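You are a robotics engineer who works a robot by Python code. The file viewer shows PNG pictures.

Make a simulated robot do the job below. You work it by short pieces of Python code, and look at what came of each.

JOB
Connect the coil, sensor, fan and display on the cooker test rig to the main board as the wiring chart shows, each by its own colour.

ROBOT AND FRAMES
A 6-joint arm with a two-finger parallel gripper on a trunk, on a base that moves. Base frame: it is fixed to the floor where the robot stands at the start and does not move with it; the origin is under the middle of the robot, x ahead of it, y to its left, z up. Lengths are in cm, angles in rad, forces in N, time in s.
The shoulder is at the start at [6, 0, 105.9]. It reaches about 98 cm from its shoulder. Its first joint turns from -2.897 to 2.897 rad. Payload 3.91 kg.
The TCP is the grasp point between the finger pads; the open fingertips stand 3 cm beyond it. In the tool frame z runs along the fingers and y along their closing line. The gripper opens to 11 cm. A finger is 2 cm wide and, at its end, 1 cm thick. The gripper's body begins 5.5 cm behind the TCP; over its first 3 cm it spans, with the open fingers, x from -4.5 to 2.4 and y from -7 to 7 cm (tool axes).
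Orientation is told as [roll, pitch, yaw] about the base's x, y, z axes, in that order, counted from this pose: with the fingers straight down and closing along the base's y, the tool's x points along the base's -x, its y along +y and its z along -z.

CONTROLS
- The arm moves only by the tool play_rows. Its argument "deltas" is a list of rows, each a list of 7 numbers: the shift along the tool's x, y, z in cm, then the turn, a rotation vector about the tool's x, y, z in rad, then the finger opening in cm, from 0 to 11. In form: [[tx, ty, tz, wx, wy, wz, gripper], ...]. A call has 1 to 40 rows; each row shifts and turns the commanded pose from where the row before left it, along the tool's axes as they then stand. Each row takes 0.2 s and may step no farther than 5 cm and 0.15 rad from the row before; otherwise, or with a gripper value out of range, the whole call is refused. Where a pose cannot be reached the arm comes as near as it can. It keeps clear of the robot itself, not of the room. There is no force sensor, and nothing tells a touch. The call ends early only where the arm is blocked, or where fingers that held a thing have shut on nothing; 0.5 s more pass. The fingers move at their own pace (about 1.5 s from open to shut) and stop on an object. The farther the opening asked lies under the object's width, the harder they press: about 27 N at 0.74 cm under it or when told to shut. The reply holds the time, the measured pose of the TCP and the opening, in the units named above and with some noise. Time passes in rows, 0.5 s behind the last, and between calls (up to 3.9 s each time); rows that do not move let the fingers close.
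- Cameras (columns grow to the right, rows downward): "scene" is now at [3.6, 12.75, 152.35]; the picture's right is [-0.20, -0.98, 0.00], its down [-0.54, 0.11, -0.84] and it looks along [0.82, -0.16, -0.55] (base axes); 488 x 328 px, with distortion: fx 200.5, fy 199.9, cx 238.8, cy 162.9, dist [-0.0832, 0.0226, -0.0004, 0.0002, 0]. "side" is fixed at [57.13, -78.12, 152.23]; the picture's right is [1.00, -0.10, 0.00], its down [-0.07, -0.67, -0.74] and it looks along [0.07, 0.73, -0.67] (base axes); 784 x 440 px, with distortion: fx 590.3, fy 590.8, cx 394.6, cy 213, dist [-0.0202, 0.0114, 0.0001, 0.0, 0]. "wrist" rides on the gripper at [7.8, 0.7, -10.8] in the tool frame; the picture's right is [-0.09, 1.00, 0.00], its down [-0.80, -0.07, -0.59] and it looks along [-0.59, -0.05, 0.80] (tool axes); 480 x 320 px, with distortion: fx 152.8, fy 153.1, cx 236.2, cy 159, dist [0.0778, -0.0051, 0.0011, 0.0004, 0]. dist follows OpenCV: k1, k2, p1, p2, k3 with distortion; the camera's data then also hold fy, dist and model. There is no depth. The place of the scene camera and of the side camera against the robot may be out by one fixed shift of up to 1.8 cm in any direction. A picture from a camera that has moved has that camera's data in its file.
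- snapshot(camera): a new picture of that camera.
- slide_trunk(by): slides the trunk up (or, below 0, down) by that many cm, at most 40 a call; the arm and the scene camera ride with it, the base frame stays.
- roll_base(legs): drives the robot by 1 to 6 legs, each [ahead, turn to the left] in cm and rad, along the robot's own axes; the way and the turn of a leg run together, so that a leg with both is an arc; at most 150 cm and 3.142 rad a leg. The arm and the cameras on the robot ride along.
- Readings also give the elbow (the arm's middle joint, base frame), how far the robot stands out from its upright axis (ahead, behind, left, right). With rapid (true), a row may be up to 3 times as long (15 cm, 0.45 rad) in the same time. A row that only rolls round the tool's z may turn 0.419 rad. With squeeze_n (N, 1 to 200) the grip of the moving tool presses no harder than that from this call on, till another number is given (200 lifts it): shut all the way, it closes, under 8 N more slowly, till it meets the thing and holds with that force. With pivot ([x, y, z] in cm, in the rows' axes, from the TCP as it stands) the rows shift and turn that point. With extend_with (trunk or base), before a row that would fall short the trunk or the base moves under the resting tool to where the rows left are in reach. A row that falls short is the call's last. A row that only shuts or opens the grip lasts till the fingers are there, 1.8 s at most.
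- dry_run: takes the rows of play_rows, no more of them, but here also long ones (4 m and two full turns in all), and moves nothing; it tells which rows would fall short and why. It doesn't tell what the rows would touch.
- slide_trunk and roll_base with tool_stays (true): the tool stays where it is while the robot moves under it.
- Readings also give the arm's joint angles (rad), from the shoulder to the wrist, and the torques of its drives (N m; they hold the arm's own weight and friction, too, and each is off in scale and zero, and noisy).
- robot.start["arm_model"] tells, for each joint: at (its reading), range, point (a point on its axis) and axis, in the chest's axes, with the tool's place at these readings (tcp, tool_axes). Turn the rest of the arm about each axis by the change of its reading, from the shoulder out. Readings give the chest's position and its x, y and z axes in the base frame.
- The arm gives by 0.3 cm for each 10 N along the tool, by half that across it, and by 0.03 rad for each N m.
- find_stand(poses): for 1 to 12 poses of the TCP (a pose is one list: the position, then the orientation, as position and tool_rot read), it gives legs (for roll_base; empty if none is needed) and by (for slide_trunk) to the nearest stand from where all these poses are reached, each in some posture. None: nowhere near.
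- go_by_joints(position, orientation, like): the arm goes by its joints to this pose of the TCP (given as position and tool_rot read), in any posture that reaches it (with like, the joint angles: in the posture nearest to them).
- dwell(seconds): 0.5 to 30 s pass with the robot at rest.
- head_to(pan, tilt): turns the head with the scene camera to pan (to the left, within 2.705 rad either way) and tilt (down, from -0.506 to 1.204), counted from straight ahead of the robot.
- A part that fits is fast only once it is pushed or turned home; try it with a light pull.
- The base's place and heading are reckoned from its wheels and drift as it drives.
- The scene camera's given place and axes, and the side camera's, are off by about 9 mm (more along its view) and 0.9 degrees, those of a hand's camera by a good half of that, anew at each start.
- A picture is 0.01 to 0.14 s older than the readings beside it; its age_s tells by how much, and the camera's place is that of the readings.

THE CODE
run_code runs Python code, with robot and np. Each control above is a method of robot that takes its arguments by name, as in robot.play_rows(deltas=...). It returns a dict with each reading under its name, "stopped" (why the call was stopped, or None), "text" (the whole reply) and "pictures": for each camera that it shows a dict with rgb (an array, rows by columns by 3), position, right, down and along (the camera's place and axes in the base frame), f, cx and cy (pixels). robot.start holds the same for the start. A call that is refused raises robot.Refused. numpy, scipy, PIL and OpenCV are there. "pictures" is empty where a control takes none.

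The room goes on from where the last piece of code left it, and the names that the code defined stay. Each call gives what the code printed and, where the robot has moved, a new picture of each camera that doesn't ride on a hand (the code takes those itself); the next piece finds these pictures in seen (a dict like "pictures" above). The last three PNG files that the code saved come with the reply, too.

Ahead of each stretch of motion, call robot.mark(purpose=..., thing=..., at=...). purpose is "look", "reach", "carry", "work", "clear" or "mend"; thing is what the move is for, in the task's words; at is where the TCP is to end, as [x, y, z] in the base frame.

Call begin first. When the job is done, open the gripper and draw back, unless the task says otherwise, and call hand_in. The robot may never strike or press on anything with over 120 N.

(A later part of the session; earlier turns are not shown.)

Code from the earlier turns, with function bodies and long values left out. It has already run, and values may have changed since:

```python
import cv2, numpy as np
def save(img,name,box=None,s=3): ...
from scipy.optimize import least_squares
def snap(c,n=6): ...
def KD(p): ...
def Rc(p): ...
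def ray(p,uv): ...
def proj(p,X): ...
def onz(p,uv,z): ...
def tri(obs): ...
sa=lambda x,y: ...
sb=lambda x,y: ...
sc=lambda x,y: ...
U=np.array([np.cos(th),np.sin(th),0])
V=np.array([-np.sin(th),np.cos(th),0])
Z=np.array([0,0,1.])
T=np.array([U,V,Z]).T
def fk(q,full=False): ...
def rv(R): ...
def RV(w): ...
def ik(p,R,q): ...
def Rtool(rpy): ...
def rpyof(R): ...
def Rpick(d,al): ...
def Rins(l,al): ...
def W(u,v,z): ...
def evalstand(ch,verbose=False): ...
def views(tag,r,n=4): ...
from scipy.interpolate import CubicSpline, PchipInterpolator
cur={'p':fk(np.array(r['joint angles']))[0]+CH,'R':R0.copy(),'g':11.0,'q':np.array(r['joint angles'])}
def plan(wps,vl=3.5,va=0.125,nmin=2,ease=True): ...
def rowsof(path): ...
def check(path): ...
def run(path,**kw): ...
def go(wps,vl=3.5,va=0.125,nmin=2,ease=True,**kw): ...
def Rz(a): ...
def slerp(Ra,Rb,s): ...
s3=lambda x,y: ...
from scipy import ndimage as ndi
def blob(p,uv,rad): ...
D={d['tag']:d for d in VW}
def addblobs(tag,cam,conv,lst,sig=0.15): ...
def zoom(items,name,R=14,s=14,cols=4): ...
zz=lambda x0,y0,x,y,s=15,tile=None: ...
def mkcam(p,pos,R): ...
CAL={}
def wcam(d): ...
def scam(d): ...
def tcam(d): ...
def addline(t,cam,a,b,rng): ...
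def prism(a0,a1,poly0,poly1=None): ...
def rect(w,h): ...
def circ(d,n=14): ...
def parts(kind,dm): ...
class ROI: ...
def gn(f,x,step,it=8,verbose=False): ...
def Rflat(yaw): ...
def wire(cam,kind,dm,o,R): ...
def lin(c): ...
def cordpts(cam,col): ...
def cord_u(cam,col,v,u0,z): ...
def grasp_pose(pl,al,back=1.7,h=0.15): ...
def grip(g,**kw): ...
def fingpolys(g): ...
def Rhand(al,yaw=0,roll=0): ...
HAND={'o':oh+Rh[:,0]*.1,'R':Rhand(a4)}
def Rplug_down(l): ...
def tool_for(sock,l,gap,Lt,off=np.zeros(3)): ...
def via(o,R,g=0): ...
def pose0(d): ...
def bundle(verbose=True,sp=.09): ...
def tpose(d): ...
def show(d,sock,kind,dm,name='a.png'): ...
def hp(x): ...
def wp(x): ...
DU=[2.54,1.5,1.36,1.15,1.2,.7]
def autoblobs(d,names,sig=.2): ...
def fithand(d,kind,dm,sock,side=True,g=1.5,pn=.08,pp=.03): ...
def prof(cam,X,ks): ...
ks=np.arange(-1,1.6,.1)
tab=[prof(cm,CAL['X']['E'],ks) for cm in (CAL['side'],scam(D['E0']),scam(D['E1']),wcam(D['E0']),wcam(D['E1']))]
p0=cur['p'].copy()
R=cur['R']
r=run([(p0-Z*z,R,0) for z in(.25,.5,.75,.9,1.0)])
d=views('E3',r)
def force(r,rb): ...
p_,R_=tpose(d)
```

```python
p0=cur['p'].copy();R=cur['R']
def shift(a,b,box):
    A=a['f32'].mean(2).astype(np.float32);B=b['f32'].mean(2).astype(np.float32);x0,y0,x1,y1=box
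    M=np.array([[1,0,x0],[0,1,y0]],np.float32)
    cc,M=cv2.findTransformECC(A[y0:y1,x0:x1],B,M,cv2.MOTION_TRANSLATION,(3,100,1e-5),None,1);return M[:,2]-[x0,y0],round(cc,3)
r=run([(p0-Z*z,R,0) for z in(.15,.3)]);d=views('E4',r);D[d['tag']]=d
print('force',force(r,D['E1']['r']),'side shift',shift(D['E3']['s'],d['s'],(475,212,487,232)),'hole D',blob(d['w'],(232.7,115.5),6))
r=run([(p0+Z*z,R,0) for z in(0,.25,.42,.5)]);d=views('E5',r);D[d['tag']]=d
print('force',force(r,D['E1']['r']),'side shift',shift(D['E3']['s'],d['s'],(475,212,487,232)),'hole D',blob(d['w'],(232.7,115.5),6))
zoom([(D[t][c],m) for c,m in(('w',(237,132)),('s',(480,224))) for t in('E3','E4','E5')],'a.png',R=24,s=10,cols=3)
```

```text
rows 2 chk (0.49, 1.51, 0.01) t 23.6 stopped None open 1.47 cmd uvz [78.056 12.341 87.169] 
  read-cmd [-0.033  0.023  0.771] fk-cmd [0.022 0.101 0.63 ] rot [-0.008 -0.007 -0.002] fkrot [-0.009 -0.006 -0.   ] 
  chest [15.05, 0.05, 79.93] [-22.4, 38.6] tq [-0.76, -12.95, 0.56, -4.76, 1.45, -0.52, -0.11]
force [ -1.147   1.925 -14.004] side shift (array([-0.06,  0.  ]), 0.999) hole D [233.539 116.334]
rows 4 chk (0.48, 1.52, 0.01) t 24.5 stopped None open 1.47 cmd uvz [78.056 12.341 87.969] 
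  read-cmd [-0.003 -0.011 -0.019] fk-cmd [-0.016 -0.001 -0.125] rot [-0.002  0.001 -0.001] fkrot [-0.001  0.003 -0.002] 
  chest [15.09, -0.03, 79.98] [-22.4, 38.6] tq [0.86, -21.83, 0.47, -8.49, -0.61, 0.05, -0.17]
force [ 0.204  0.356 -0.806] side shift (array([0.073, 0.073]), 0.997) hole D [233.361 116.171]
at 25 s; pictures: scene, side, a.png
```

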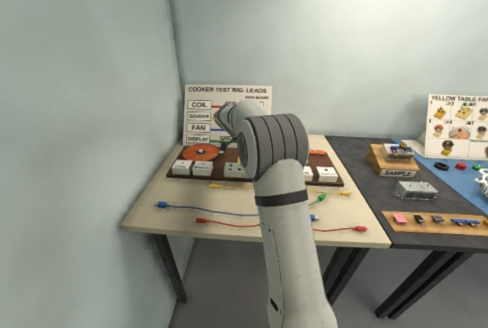

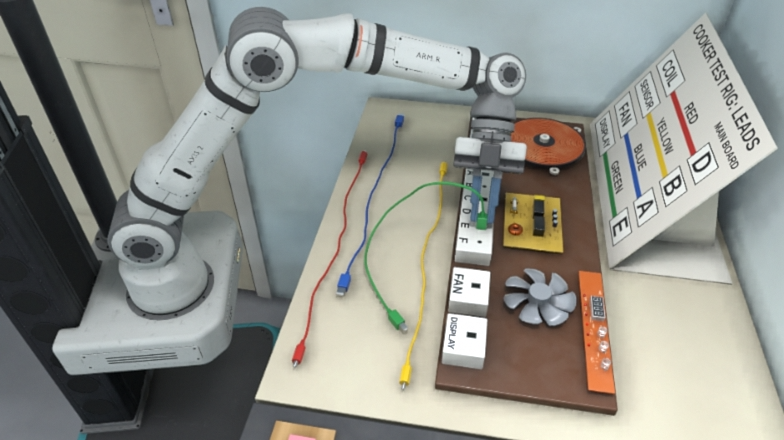

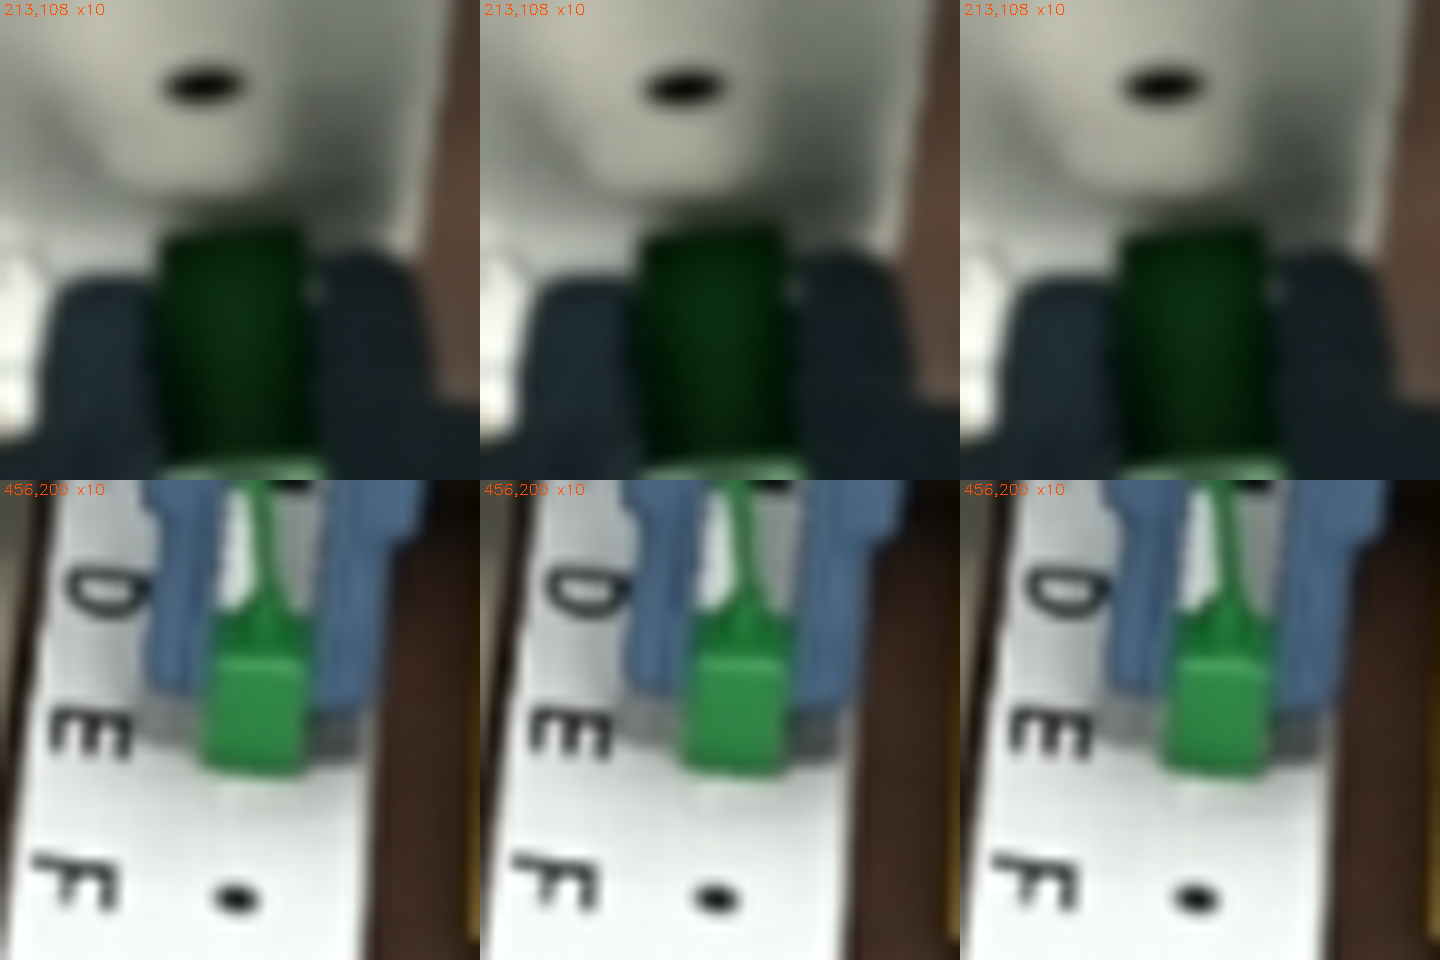

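```python
p0=cur['p'].copy();R=cur['R']
r=run([(p0+Z*.15,R,0)]);d=views('E6',r);D[d['tag']]=d
print('force',force(r,D['E1']['r']),'side shift',shift(D['E3']['s'],d['s'],(475,212,487,232)),'hole D',blob(d['w'],(232.7,115.5),6))
ZT=79.76;ZP=80.43
def fitflat(cams,kind,dm,x0,name='a.png',free=False):
    x=np.r_[x0,0,0,0] if free else np.array(x0,float)
    po=lambda x:(W(x[0],x[1],ZP+x[3]),Rflat(x[2])@RV([x[4],x[5],0])) if free else (W(x[0],x[1],ZP),Rflat(x[2]))
    for rep in range(3):
        ros=[(ROI(c,kind,dm,*po(x),sig=.65 if c['f']>170 else 1.,marg=3),.5 if c['f']>170 else 1) for c in cams]
        x,rms,sd=gn(lambda x:np.concatenate([w*ro.res(kind,dm,*po(x)) for ro,w in ros]),x,.015,5)
    print('flat fit',x,round(rms,2),sd);o,R=po(x)
    if name: zoom([(c,proj(c,o-R[:,0]*.8),wire(c,kind,dm,o,R)) for c in cams]+[(c,proj(c,o-R[:,0]*.8)) for c in cams],name,R=24,s=10,cols=max(2,len(cams)))
    return x
s=scam(d);c=wcam(d)
a=onz(s,(401,324),ZP)@T;b=onz(s,(391,314),ZP)@T;print(a,b)
x=fitflat([s,wcam(D['E3'])],'usb',DU,[a[0],a[1],np.arctan2(-(a-b)[0],(a-b)[1])],free=True)
save(d['w']['rgb'],'b.png',(0,60,320,240),4);save(d['s']['rgb'],'c.png',(320,150,520,350),5)
```

```text
rows 1 chk (0.47, 1.53, 0.0) t 24.9 stopped None open 1.47 cmd uvz [78.056 12.341 88.119] 
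  read-cmd [ 0.009 -0.018 -0.159] fk-cmd [-0.018  0.016 -0.142] rot [ 0.002  0.003 -0.002] fkrot [ 0.001  0.001 -0.001] 
  chest [15.11, -0.03, 79.99] [-22.4, 38.6] tq [1.03, -24.16, 0.66, -10.0, -1.36, 0.4, -0.17]
force [ 0.3   -0.105  3.764] side shift (array([0.051, 0.067]), 0.996) hole D [233.297 116.071]
[67.902 -8.227 80.43 ] [66.119 -6.66  80.43 ]
flat fit [67.91  -8.551 -2.359  0.257  0.103  0.007] 2.28 [0.012 0.016 0.007 0.017 0.017 0.008]
at 25 s; pictures: scene, side, a.png, b.png, c.png
```

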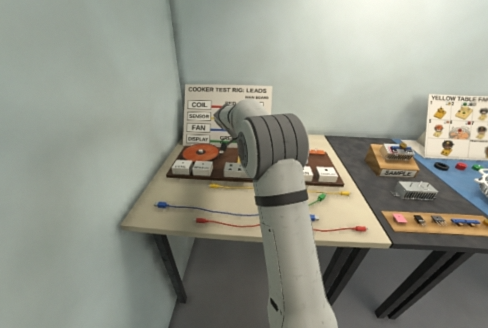

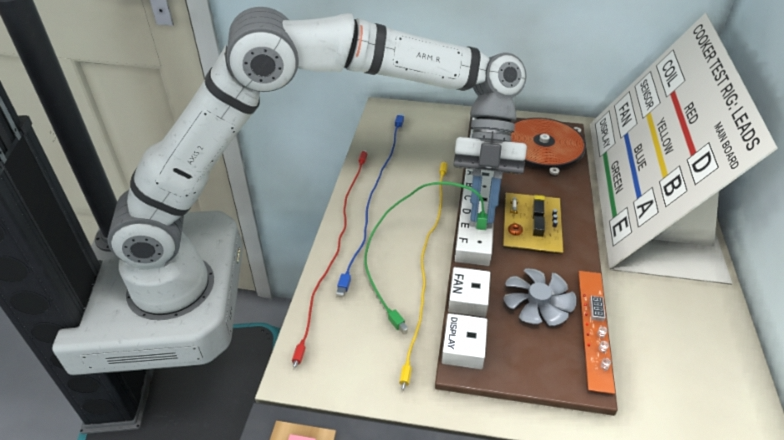

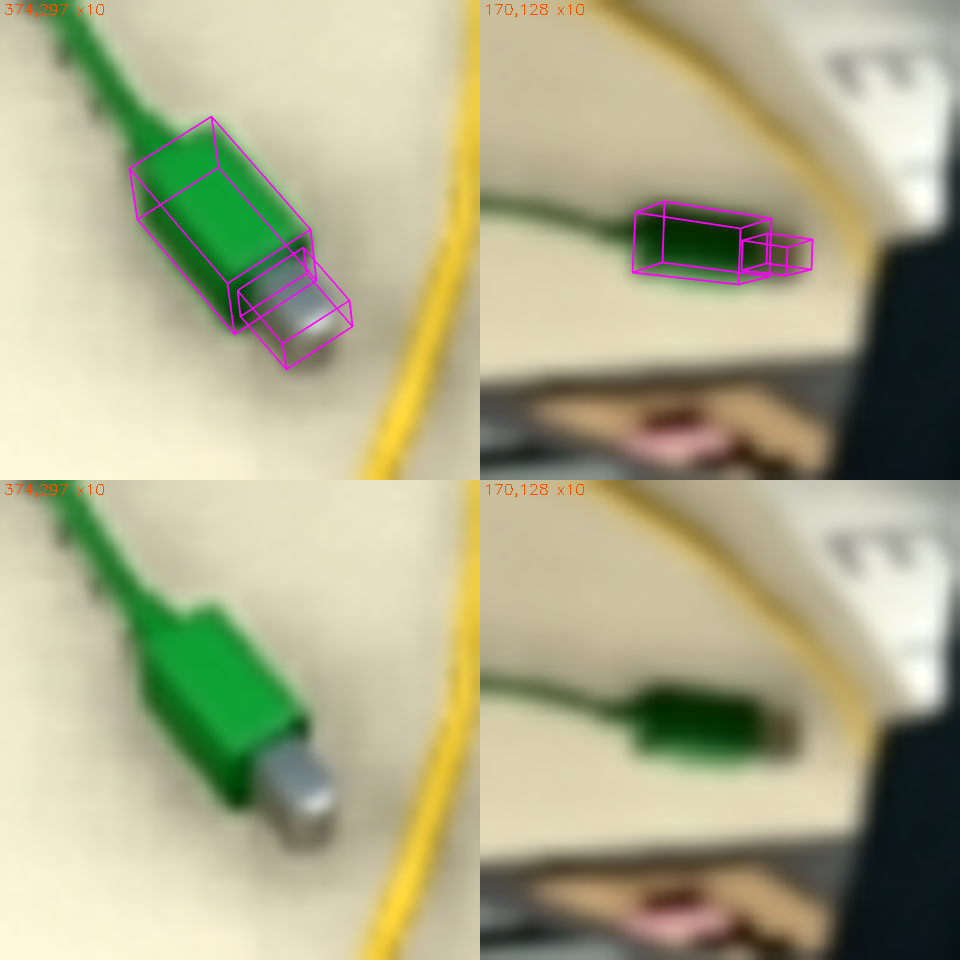

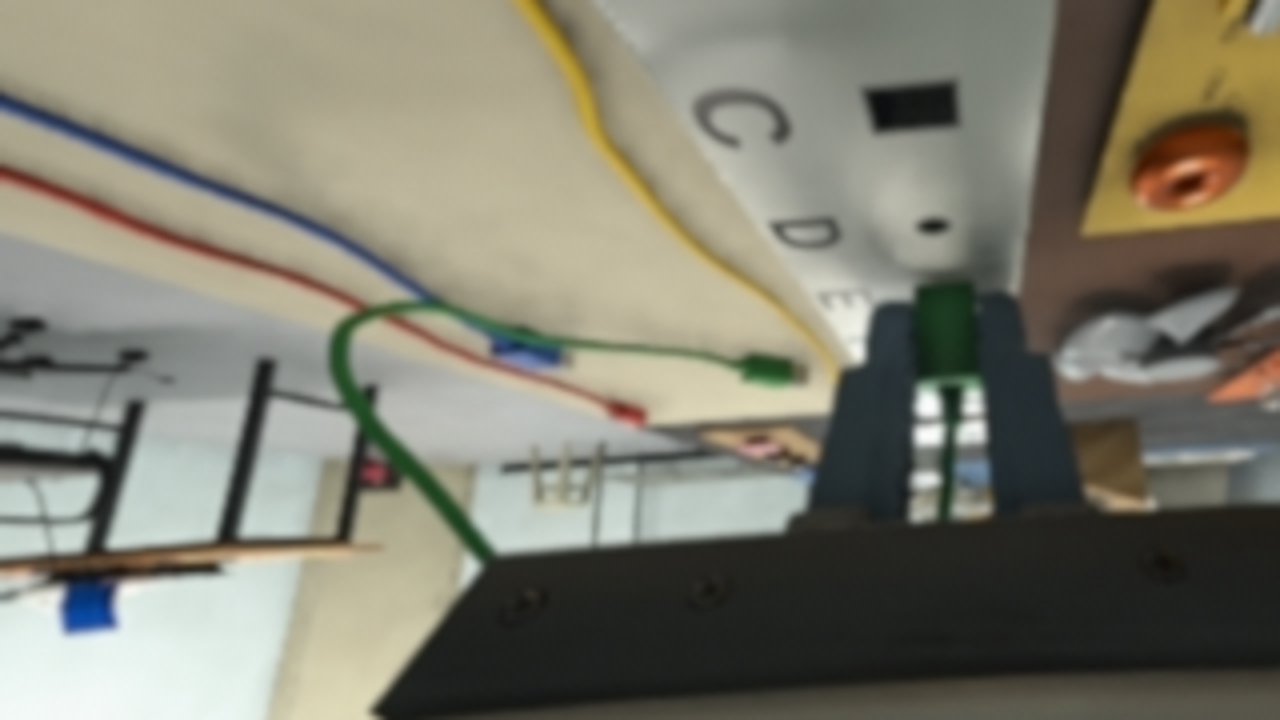

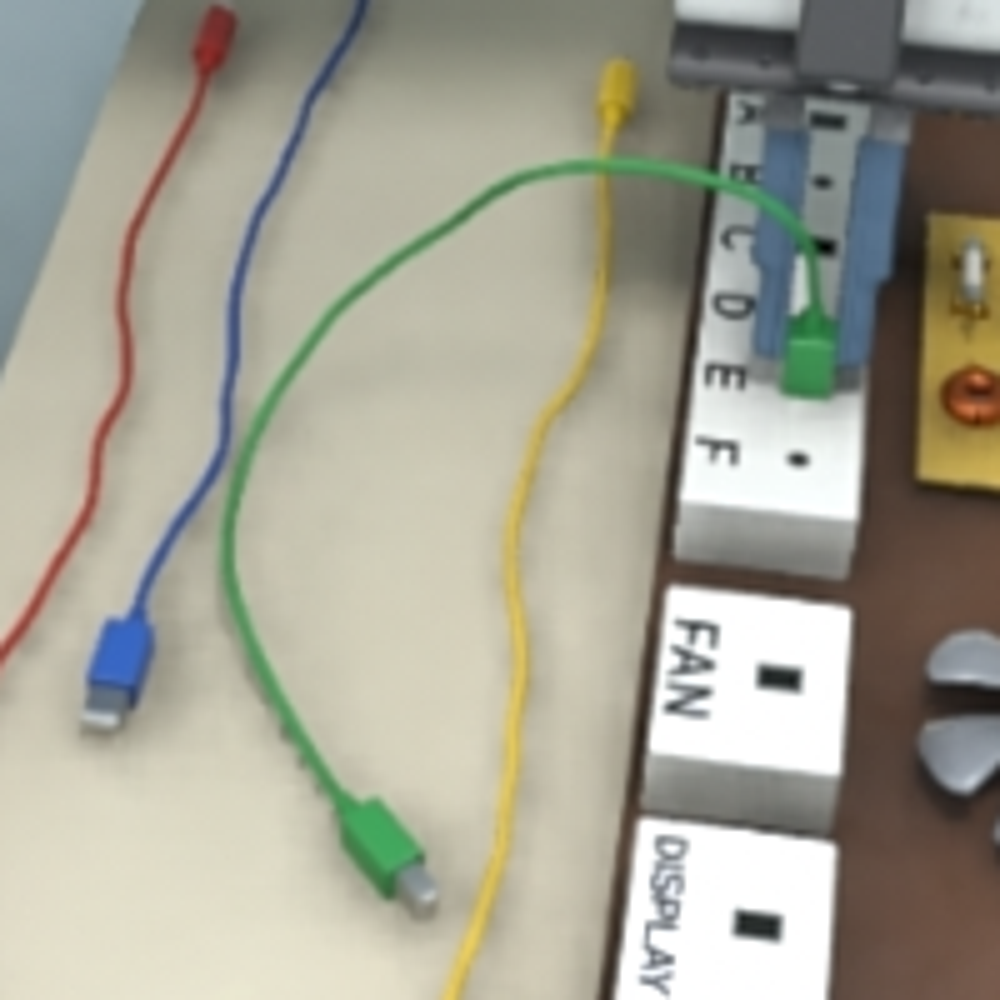

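```python
from scipy.spatial import cKDTree
def dens(P,n=300):
    P=np.array(P,float);t=np.r_[0,np.cumsum(np.linalg.norm(np.diff(P,axis=0),axis=1))];return CubicSpline(t,P)(np.linspace(0,t[-1],n))
def cord3d(obs,A,dA,B,dB,init,L=None):
    trees=[(c,cKDTree(dens(pp,1500)),dens(pp,25),full) for c,pp,full in obs]
    X0=dens([A]+[W(*i) for i in init]+[B],14)
    def cur_(x): return CubicSpline(np.linspace(0,1,14),np.vstack([A,x.reshape(-1,3),B]))
    def res(x):
        f=cur_(x);Q=f(np.linspace(0,1,900));o=[]
        for c,tr,pp,full in trees:
            uv=proj(c,Q);o+=list(cKDTree(uv).query(pp)[0])
            if full:o+=list(tr.query(uv[30:-30:30])[0])
        N=f(np.linspace(0,1,14));l=np.linalg.norm(np.diff(N,axis=0),axis=1);o+=list((l-l.mean())*3)+list(np.diff(N,2,axis=0).ravel()*.7)
        o+=list(((Q[10]-A)/np.linalg.norm(Q[10]-A)-dA)*4)+list(((Q[-10]-B)/np.linalg.norm(Q[-10]-B)-dB)*4)
        if L:o.append((l.sum()-L)*2)
        return np.array(o)
    s=least_squares(res,X0[1:-1].ravel(),diff_step=1e-3,max_nfev=40);Q=cur_(s.x)(np.linspace(0,1,60));print('cost',s.cost,'len',np.linalg.norm(np.diff(Q,axis=0),axis=1).sum());return Q
sp_=[zz(320,150,x,y,5) for x,y in[(818,330),(815,280),(800,235),(755,198),(680,172),(600,164),(520,180),(440,228),(350,295),(285,380),(243,470),(228,550),(245,640),(290,725),(345,805)]]
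wp_=[zz(0,60,x,y,4) for x,y in[(487,555),(430,490),(370,420),(341,365),(352,325),(420,308),(500,330),(600,343),(700,354),(742,368)]]
xg=x.copy();dg=Rz(xg[2])@V
GC=cord3d([(s,sp_,True),(wcam(D['E3']),wp_,False)],CAL['X']['E']+Z*2.55,Z,W(xg[0],xg[1],80.5)-dg*2.55,-dg,[(77,10,92),(70,10,93),(62,7,85),(60,2,81)])
print((GC@T)[::4].round(1))
# gripper model: boxes in tool axes
def gboxes(g): return [((-1,g/2,0),(1,g/2+1,3)),((-1,-g/2-1,0),(1,-g/2,3)),((-1,g/2,-5.5),(1,g/2+1.8,0)),((-1,-g/2-1.8,-5.5),(1,-g/2,0)),((-2.5,-6.2,-10.5),(2.5,6.2,-5.5)),((-4.6,-1.8,-11),(-2.4,1.8,-6)),((-3.8,-3.8,-17),(3.8,3.8,-10.5)),((-5.5,-5.5,-26),(5.5,5.5,-16)),((3,-.3,-13),(8,1.7,-11)),((6.2,-1.3,-13.8),(10.4,2.7,-9.6))]
def gdist(p,R,g,Q):
    L=(Q-p)@R;ds=[np.linalg.norm(np.maximum(np.maximum(np.array(a)-L,L-np.array(b)),0),axis=1).min() for a,b in gboxes(g)];return np.array(ds)
for al in (40,45,50):
    print(al,'gR',gdist(*grasp_pose(xg,np.radians(al)),3,GC).round(1))
    for yw in (3.115,2.9,2.6,3.4): print('   bR',yw,gdist(*grasp_pose((57.6,-3.1,yw),np.radians(al)),3,GC).round(1))
```

```text
cost 11.973631325753285 len 44.190921362314626
[[78.1 10.3 87.1]
 [77.7 10.2 90. ]
 [76.3  9.9 92.4]
 [73.7  9.8 93.4]
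 [70.8  9.9 93.2]
 [68.2  9.9 92.1]
 [65.9  9.5 90.2]
 [63.9  9.6 88. ]
 [62.2 10.  85.4]
 [60.7  8.3 83. ]
 [60.   5.4 81.7]
 [60.3  2.3 81.4]
 [61.4 -0.5 81. ]
 [63.  -2.9 80.6]
 [64.8 -5.1 80.5]]
40 gR [ 1.5  1.5  2.1  1.9  3.4  1.8  5.   5.1 11.  12.4]
   bR 3.115 [4.3 0.7 4.2 0.6 0.1 0.9 1.1 4.6 7.6 9.2]
   bR 2.9 [3.4 0.5 3.2 0.7 0.9 0.  0.  1.7 6.1 8.3]
   bR 2.6 [2.2 0.7 1.9 0.9 1.1 0.3 0.  0.  4.8 7.7]
   bR 3.4 [ 5.5  1.5  5.5  0.9  1.5  3.8  4.6  7.9  9.9 10.5]
45 gR [ 1.5  1.5  2.2  2.   4.1  2.6  6.1  5.6 11.8 13.3]
   bR 3.115 [ 4.4  0.9  4.3  0.8  0.6  1.4  1.5  4.5  8.4 10.2]
   bR 2.9 [3.5 0.7 3.4 0.9 1.6 0.4 0.  1.7 7.2 9.6]
   bR 2.6 [2.4 0.9 2.2 1.1 1.9 0.  0.  0.  6.2 9.3]
   bR 3.4 [ 5.5  1.5  5.5  1.   2.2  4.   4.8  7.9 10.4 11.2]
50 gR [ 1.5  1.5  2.3  2.2  4.8  3.5  6.8  6.  12.6 13.6]
   bR 3.115 [ 4.5  1.   4.5  1.   1.5  2.2  2.1  4.6  9.3 11.2]
   bR 2.9 [ 3.6  0.9  3.6  1.1  2.4  1.3  0.7  1.9  8.3 10.9]
   bR 2.6 [ 2.6  1.1  2.5  1.4  2.9  0.8  0.7  0.   7.7 10.8]
   bR 3.4 [ 5.5  1.5  5.5  1.1  2.8  4.2  5.1  8.  10.9 11.9]
at 25 s; pictures: none, as the robot has not moved
```

```python
a45=np.radians(45)
def hd(a): return np.cos(a)*U+np.sin(a)*V   # heading in table axes
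def Rht(h,al): return Rpick(hd(np.radians(h)),np.radians(al))  # al=90: straight down; >90: insertion lean
def clear(path,Q): return np.array([gdist(p,R,g,Q).min() for p,R,g in path]).round(1)
pg,Rg=grasp_pose(xg,a45);pre=pg-Rg[:,2]*2+Z*2.5;hg=np.degrees(xg[2])+90+360;print(pg@T,pre@T,hg)
p0=cur['p']-Z*.2;R=cur['R']
robot.mark(purpose='clear',thing='green plug in socket E',at=list(p0-R[:,2]*5))
r=run([(p0,R,2.2),(p0,R,3.0),(p0,R,3.6),(p0-R[:,2]*.8,R,4),(p0-R[:,2]*2.6,R,4),(p0-R[:,2]*5,R,4)])
d=views('E7',r)
path=plan([(W(75.5,15,98),Rht(125,112),4),(W(71,7,100),Rht(200,88),4),(W(65.5,-2,95),Rht(280,60),4),(pre,Rg,4)],va=.145)
print(len(path),check(path),clear(path,GC))
save(d['w']['rgb'],'a.png',(0,0,480,220),3)
```

```text
[65.715 -6.342 82.738] [64.718 -5.339 86.653] 314.8285328332847
rows 6 chk (0.36, 1.53, 0.06) t 26.8 stopped None open 3.98 cmd uvz [78.042 15.555 91.749] 
  read-cmd [-0.031 -0.043  0.101] fk-cmd [-0.015 -0.065  0.074] rot [ 0.003  0.003 -0.001] fkrot [ 0.003  0.003 -0.002] 
  chest [15.09, -0.04, 80.0] [-22.4, 38.6] tq [0.6, -22.07, 0.43, -9.01, -0.79, 0.23, -0.15]
31 (0.32, 0.6, 0.18) [3.1 2.9 2.5 2.5 2.8 2.9 2.9 2.8 2.7 2.9 3.2 3.7 3.7 3.6 3.6 3.8 4.2 4.9 5.8 6.8 7.8 8.9 8.4 7.9 7.7 7.6 6.9 6.2 5.6 4.5 3.8]
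at 27 s; pictures: scene, side, a.png
```

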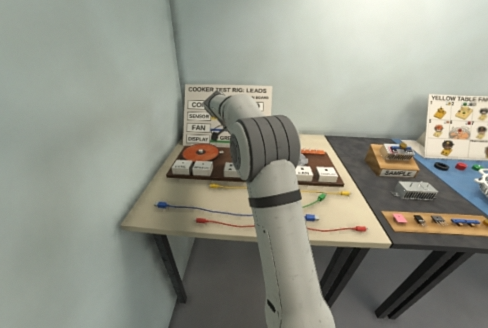

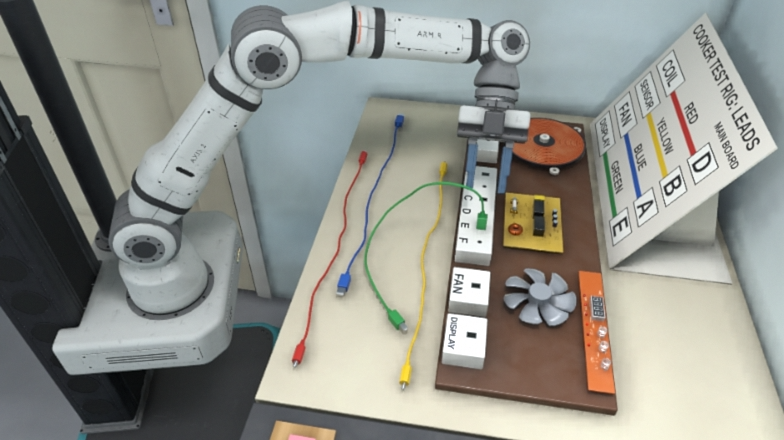

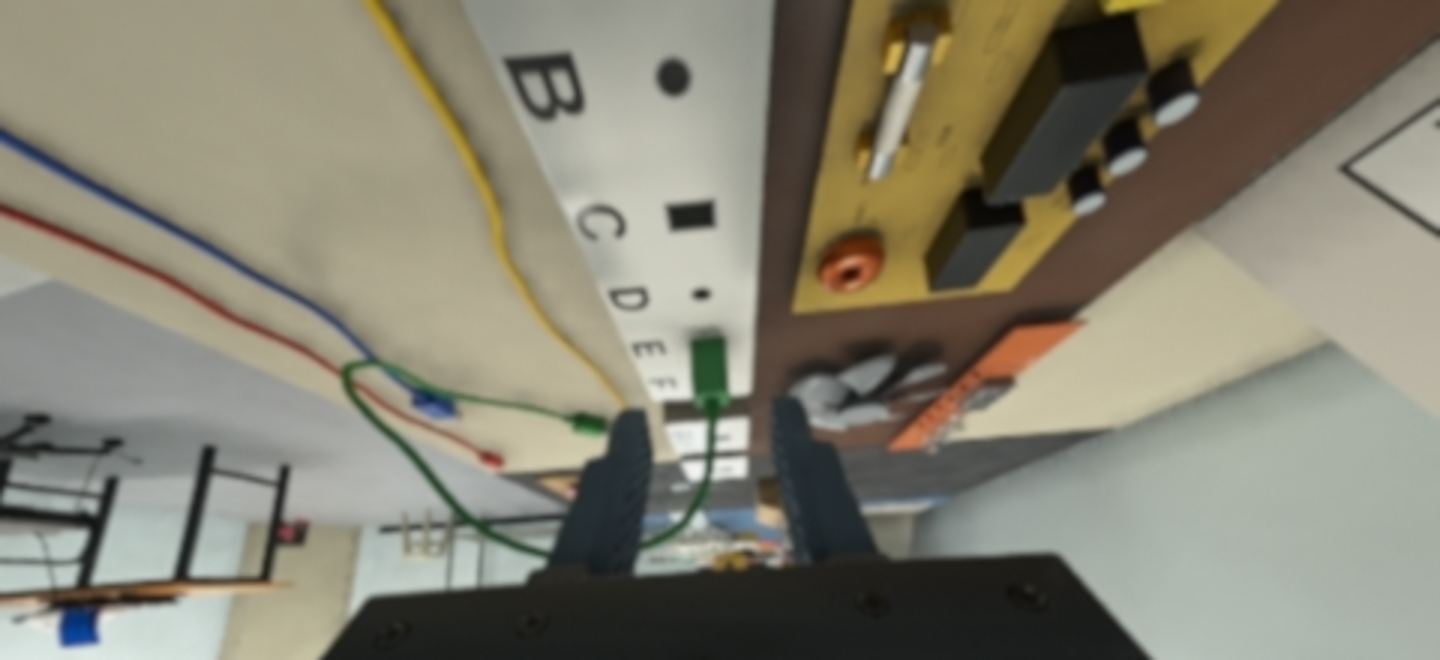

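```python
autoblobs(d,'BCD')
robot.mark(purpose='reach',thing='green lead, free plug',at=list(pg))
r=run(path);d=views('gR0',r)
c=wcam(d);print([proj(c,CAL['X'][n]) for n in('FAN','DISP')])
save(d['w']['rgb'],'b.png',(0,0,480,220),3)
autoblobs(d,['FAN','DISP']);bundle()
DUr=[2.54,1.36,1.5,1.15,.65,1.2]
x=fitflat([scam(D['E7']),wcam(d),wcam(D['E7'])],'usb',DUr,xg[:3],free=True)
```

```text
B [224.123  23.17 ] [-0.06  2.29]
C [230.282  70.254] [-0.162  1.403]
D [233.77   96.718] [-0.395  0.936]
rows 31 chk (0.32, 0.6, 0.18) t 33.6 stopped None open 3.98 cmd uvz [64.718 -5.339 86.653] 
  read-cmd [-0.026 -0.043 -0.073] fk-cmd [-0.015  0.091 -0.084] rot [0.002 0.002 0.003] fkrot [0.001 0.001 0.005] 
  chest [15.08, -0.03, 80.0] [-22.4, 38.6] tq [-0.61, -9.07, 0.59, -9.27, -0.55, 0.08, -0.14]
[array([125.203,  99.533]), array([182.523,  39.847])]
FAN [125.203  99.533] [0.343 1.921]
DISP [182.523  39.847] [0.242 2.387]
fing 1 -1 10.99 [ 0.937 -0.173]
cost 30.701053926762356 724
he [ 0.091 -0.008  0.075 -0.001  0.002  0.002] [0.034 0.025 0.059 0.002 0.001 0.001]
side [-0.175 -0.597 -0.462 -0.003  0.001 -0.003] pad [0.974 2.802]
row [ 78.026   0.003  84.549  43.046  35.076  24.343   3.5    -2.389 -11.393] [0.033 0.001 0.053 0.054 0.047 0.04  0.003 0.044 0.048]
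table [ 50.241   0.002  79.826  54.157 -23.272] [0.055 0.001 0.079 0.08  0.07 ]
E0 [-0.005  0.093  0.004] [0. 0. 0.]
E1 [-0.083  0.018 -0.025] [ 0. -0.  0.]
E2 [-0.032  0.06  -0.013] [ 0. -0.  0.]
E3 [-0.048  0.051 -0.026] [ 0. -0.  0.]
E7 [ 0.008  0.081 -0.045] [-0.  0. -0.]
gR0 [ 0.048 -0.108  0.063] [-0.  0. -0.]
low [ 0.041  0.006 -0.017] [-0.001 -0.001 -0.001]
w1 [-0.022 -0.015 -0.011] [0. 0. 0.]
w2 [-0.003 -0.091  0.017] [-0. -0.  0.]
w3 [ 0.067 -0.047 -0.016] [0.    0.001 0.001]
w4 [ 0.029 -0.056  0.081] [ 0. -0. -0.]
flat fit [67.888 -8.58  -2.38   0.212  0.125  0.027] 2.73 [0.007 0.007 0.004 0.019 0.008 0.009]
at 34 s; pictures: scene, side, b.png, a.png
```

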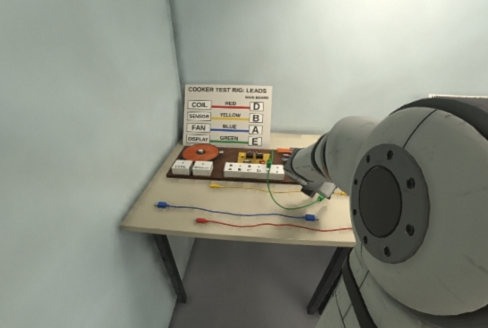

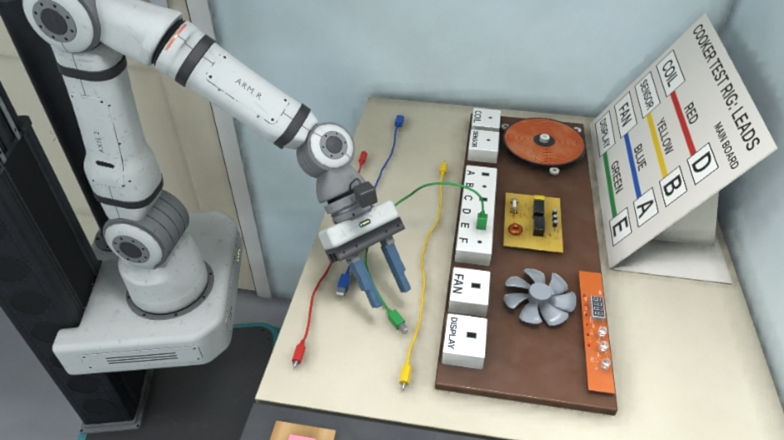

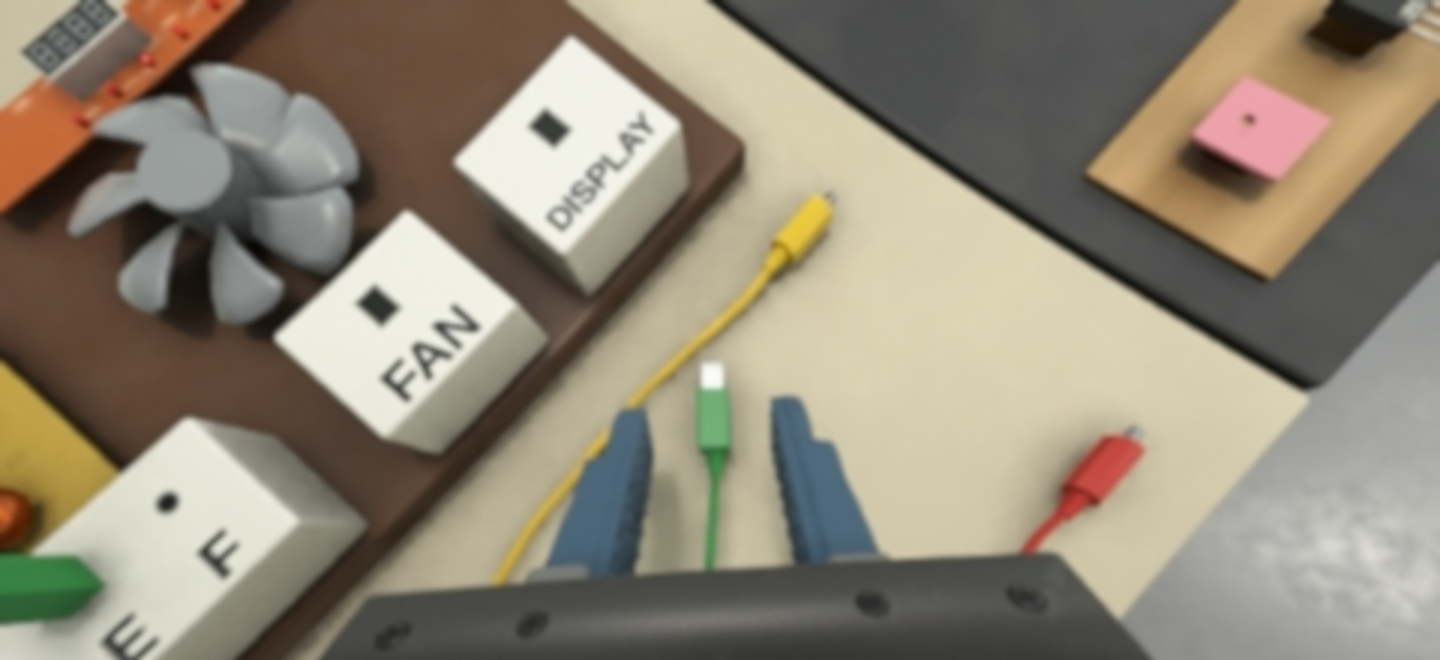

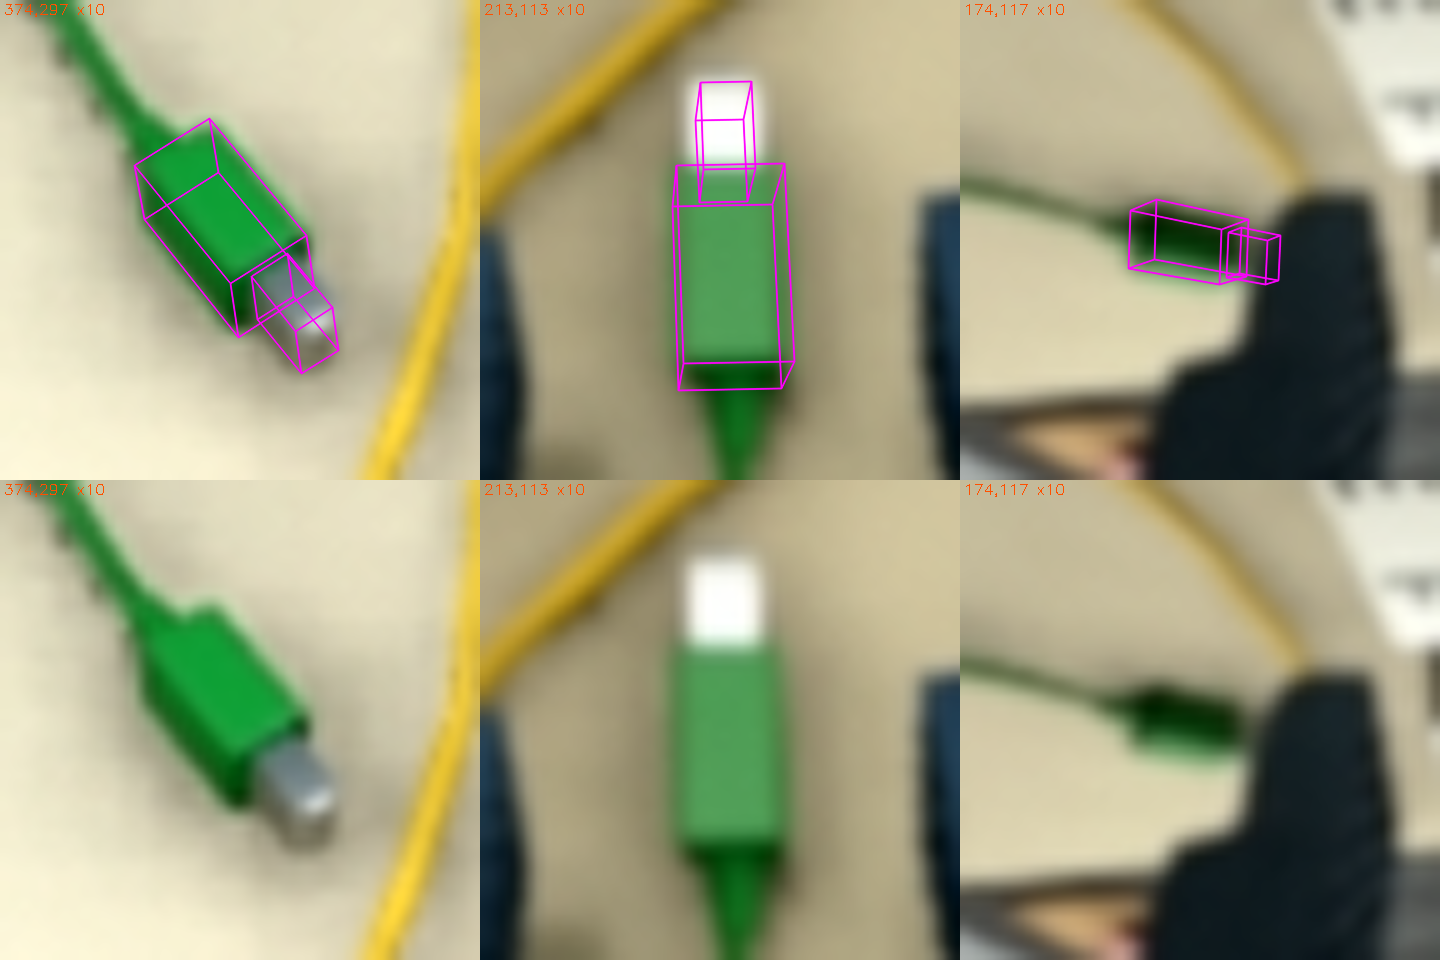

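```python
xg=x.copy();zc=ZP+x[3];ZT=79.85
pg,Rg=grasp_pose(xg,a45,back=1.8,h=.2)
def off(d): return tpose(d)[0]-d['r']['cmd'][0]
of=off(d);print(of@T)
path=plan([(pg-of,Rg,3.2)],vl=2);path.append((path[-1][0],Rg,0))
r=run(path);d=views('gR1',r);D[d['tag']]=d
p_,R_=pose0(d);p_=p_+CAL['e']['gR0'][:3]
oh=R_.T@(W(xg[0],xg[1],zc)-p_);print(oh);oh[1]=0;HAND={'o':oh,'R':Rhand(a45)}
def fitaxial(d,kind,dm,g,name='a.png'):
    c=tcam(d);x=np.zeros(3);f=lambda x:(HAND['o']+HAND['R']@[x[0],x[1],0],HAND['R']@RV([0,0,x[2]]))
    for rep in range(2):
        ro=ROI(c,kind,dm,*f(x),sig=1.,marg=2,fing=fingpolys(g),grid=4);x,rms,sd=gn(lambda x:ro.res(kind,dm,*f(x)),x,.01)
    print('axial',x,rms);o,R=f(x)
    if name: zoom([(c,(238,138),wire(c,kind,dm,o,R)),(c,(238,138))],name,R=28,s=12)
    return x
DUr=[2.54,r['opening']+.03,1.5,1.15,.7,1.2]
x=fitaxial(d,'usb',DUr,r['opening'])
```

```text
[ 0.006 -0.021 -0.013]
rows 5 chk (0.3, 0.55, 0.06) t 35.9 stopped None open 1.3 cmd uvz [65.663 -6.234 82.892] 
  read-cmd [0.083 0.072 0.058] fk-cmd [-0.004  0.071 -0.009] rot [ 0.     0.002 -0.005] fkrot [ 0.002  0.001 -0.002] 
  chest [15.08, -0.03, 80.0] [-22.4, 38.6] tq [0.55, -9.95, -0.03, -7.42, -0.65, 0.18, -0.14]
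[ 0.605 -0.005  3.899]
axial [0.044 0.008 0.001] 2.7282395563621114
at 36 s; pictures: scene, side, a.png
```

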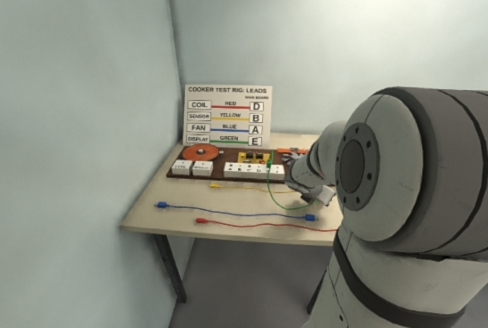

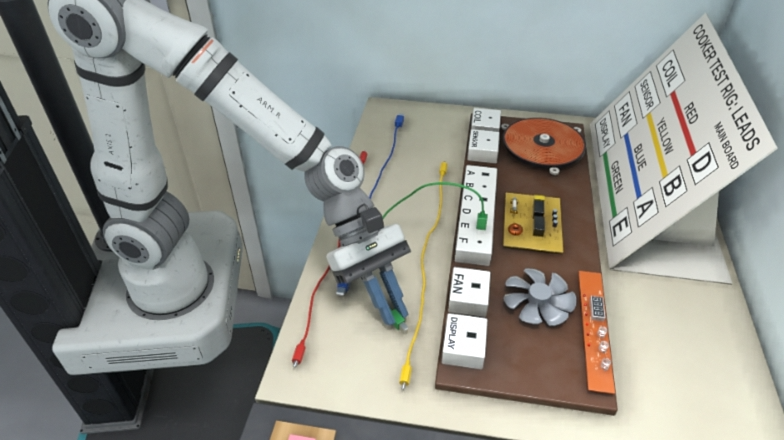

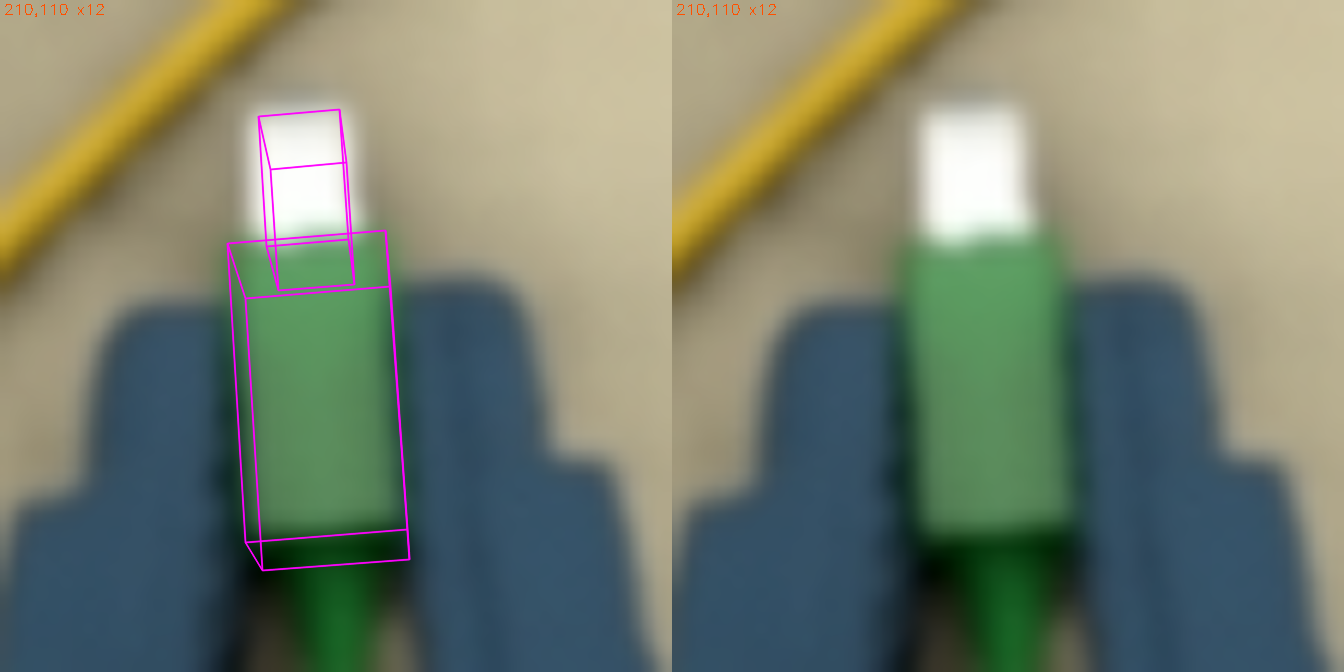

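```python
HAND['o']=HAND['o']+HAND['R']@[x[0],0,0]
import itertools
def boxpts(a,b,st=.7):
    return np.array(list(itertools.product(*[np.linspace(a[i],b[i],max(2,int((b[i]-a[i])/st)+1)) for i in range(3)])))@T.T
RIG=np.vstack([boxpts((74,v0,84.5),(80.4,v1,84.55)) for v0,v1 in[(-14.9,-7.9),(-5.9,1.1),(4.4,26.8),(31.6,38.6),(39.5,46.5)]]+[boxpts((81,-16,85),(96,48,85.5),1.5)])
def roomclear(path):
    zt=99;vw=99;rg=99
    for p,R,g in path:
        C=np.vstack([list(itertools.product(*zip(a,b))) for a,b in gboxes(g)[4:]])@R.T+p
        zt=min(zt,C[:,2].min()-ZT);vw=min(vw,55.5-(C@V).max());rg=min(rg,gdist(p,R,g,RIG)[4:].min())
    return dict(table=round(zt,1),wall=round(vw,1),rig=round(rg,1),fing=[round(float(gdist(p,R,g,RIG)[:4].min()),1) for p,R,g in path])
ph,Ri=tool_for('DISP',-U,0.45,DUr[3])
path=plan([via(W(69,-9.5,85.5),Rht(308,50)),via(W(73.5,-11,90),Rht(255,85)),via(W(77.7,-11.4,88.3),Rht(188,130)),(ph,Ri,0)],va=.14)
print(len(path),check(path),roomclear(path))
path2=plan([via(W(69,-9.5,85.5),slerp(cur['R'],Ri,.06)),via(W(73.5,-11,90),slerp(cur['R'],Ri,.5)),via(W(77.7,-11.4,88.3),slerp(cur['R'],Ri,.95)),(ph,Ri,0)],va=.14)
print(len(path2),check(path2),roomclear(path2))
```

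```text
23 (0.34, 0.41, 0.2) {'table': np.float64(5.5), 'wall': np.float64(42.0), 'rig': np.float64(7.0), 'fing': [5.7, 4.9, 4.8, 4.7, 4.7, 4.9, 5.2, 5.5, 5.8, 6.1, 6.2, 6.2, 6.1, 5.9, 5.7, 5.5, 5.3, 5.1, 4.9, 4.6, 4.2, 2.9, 2.0]}
21 (0.33, 0.41, 0.16) {'table': np.float64(5.4), 'wall': np.float64(42.1), 'rig': np.float64(7.2), 'fing': [5.7, 4.9, 4.9, 4.8, 5.0, 5.2, 5.6, 5.8, 5.8, 5.9, 5.8, 5.7, 5.5, 5.3, 5.2, 5.0, 4.8, 4.5, 4.2, 3.1, 2.0]}
at 36 s; pictures: none, as the robot has not moved
```

```python
robot.mark(purpose='carry',thing='green lead to DISPLAY socket',at=list(ph))
r=run(path2);d=views('P0',r);D[d['tag']]=d
show(d,'DISP','usb',DUr);save(d['w']['rgb'],'b.png',(0,0,480,220),3)
```

```text
rows 21 chk (0.33, 0.41, 0.16) t 40.5 stopped None open 1.3 cmd uvz [ 75.784 -11.4    89.377] 
  read-cmd [ 0.085 -0.048 -0.037] fk-cmd [-0.051 -0.013 -0.069] rot [ 0.001 -0.005 -0.002] fkrot [ 0.    -0.004 -0.002] 
  chest [15.08, -0.03, 80.0] [-22.4, 38.6] tq [0.46, -14.76, 0.6, -9.41, 0.06, -0.41, -0.13]
at 41 s; pictures: scene, side, a.png, b.png
```

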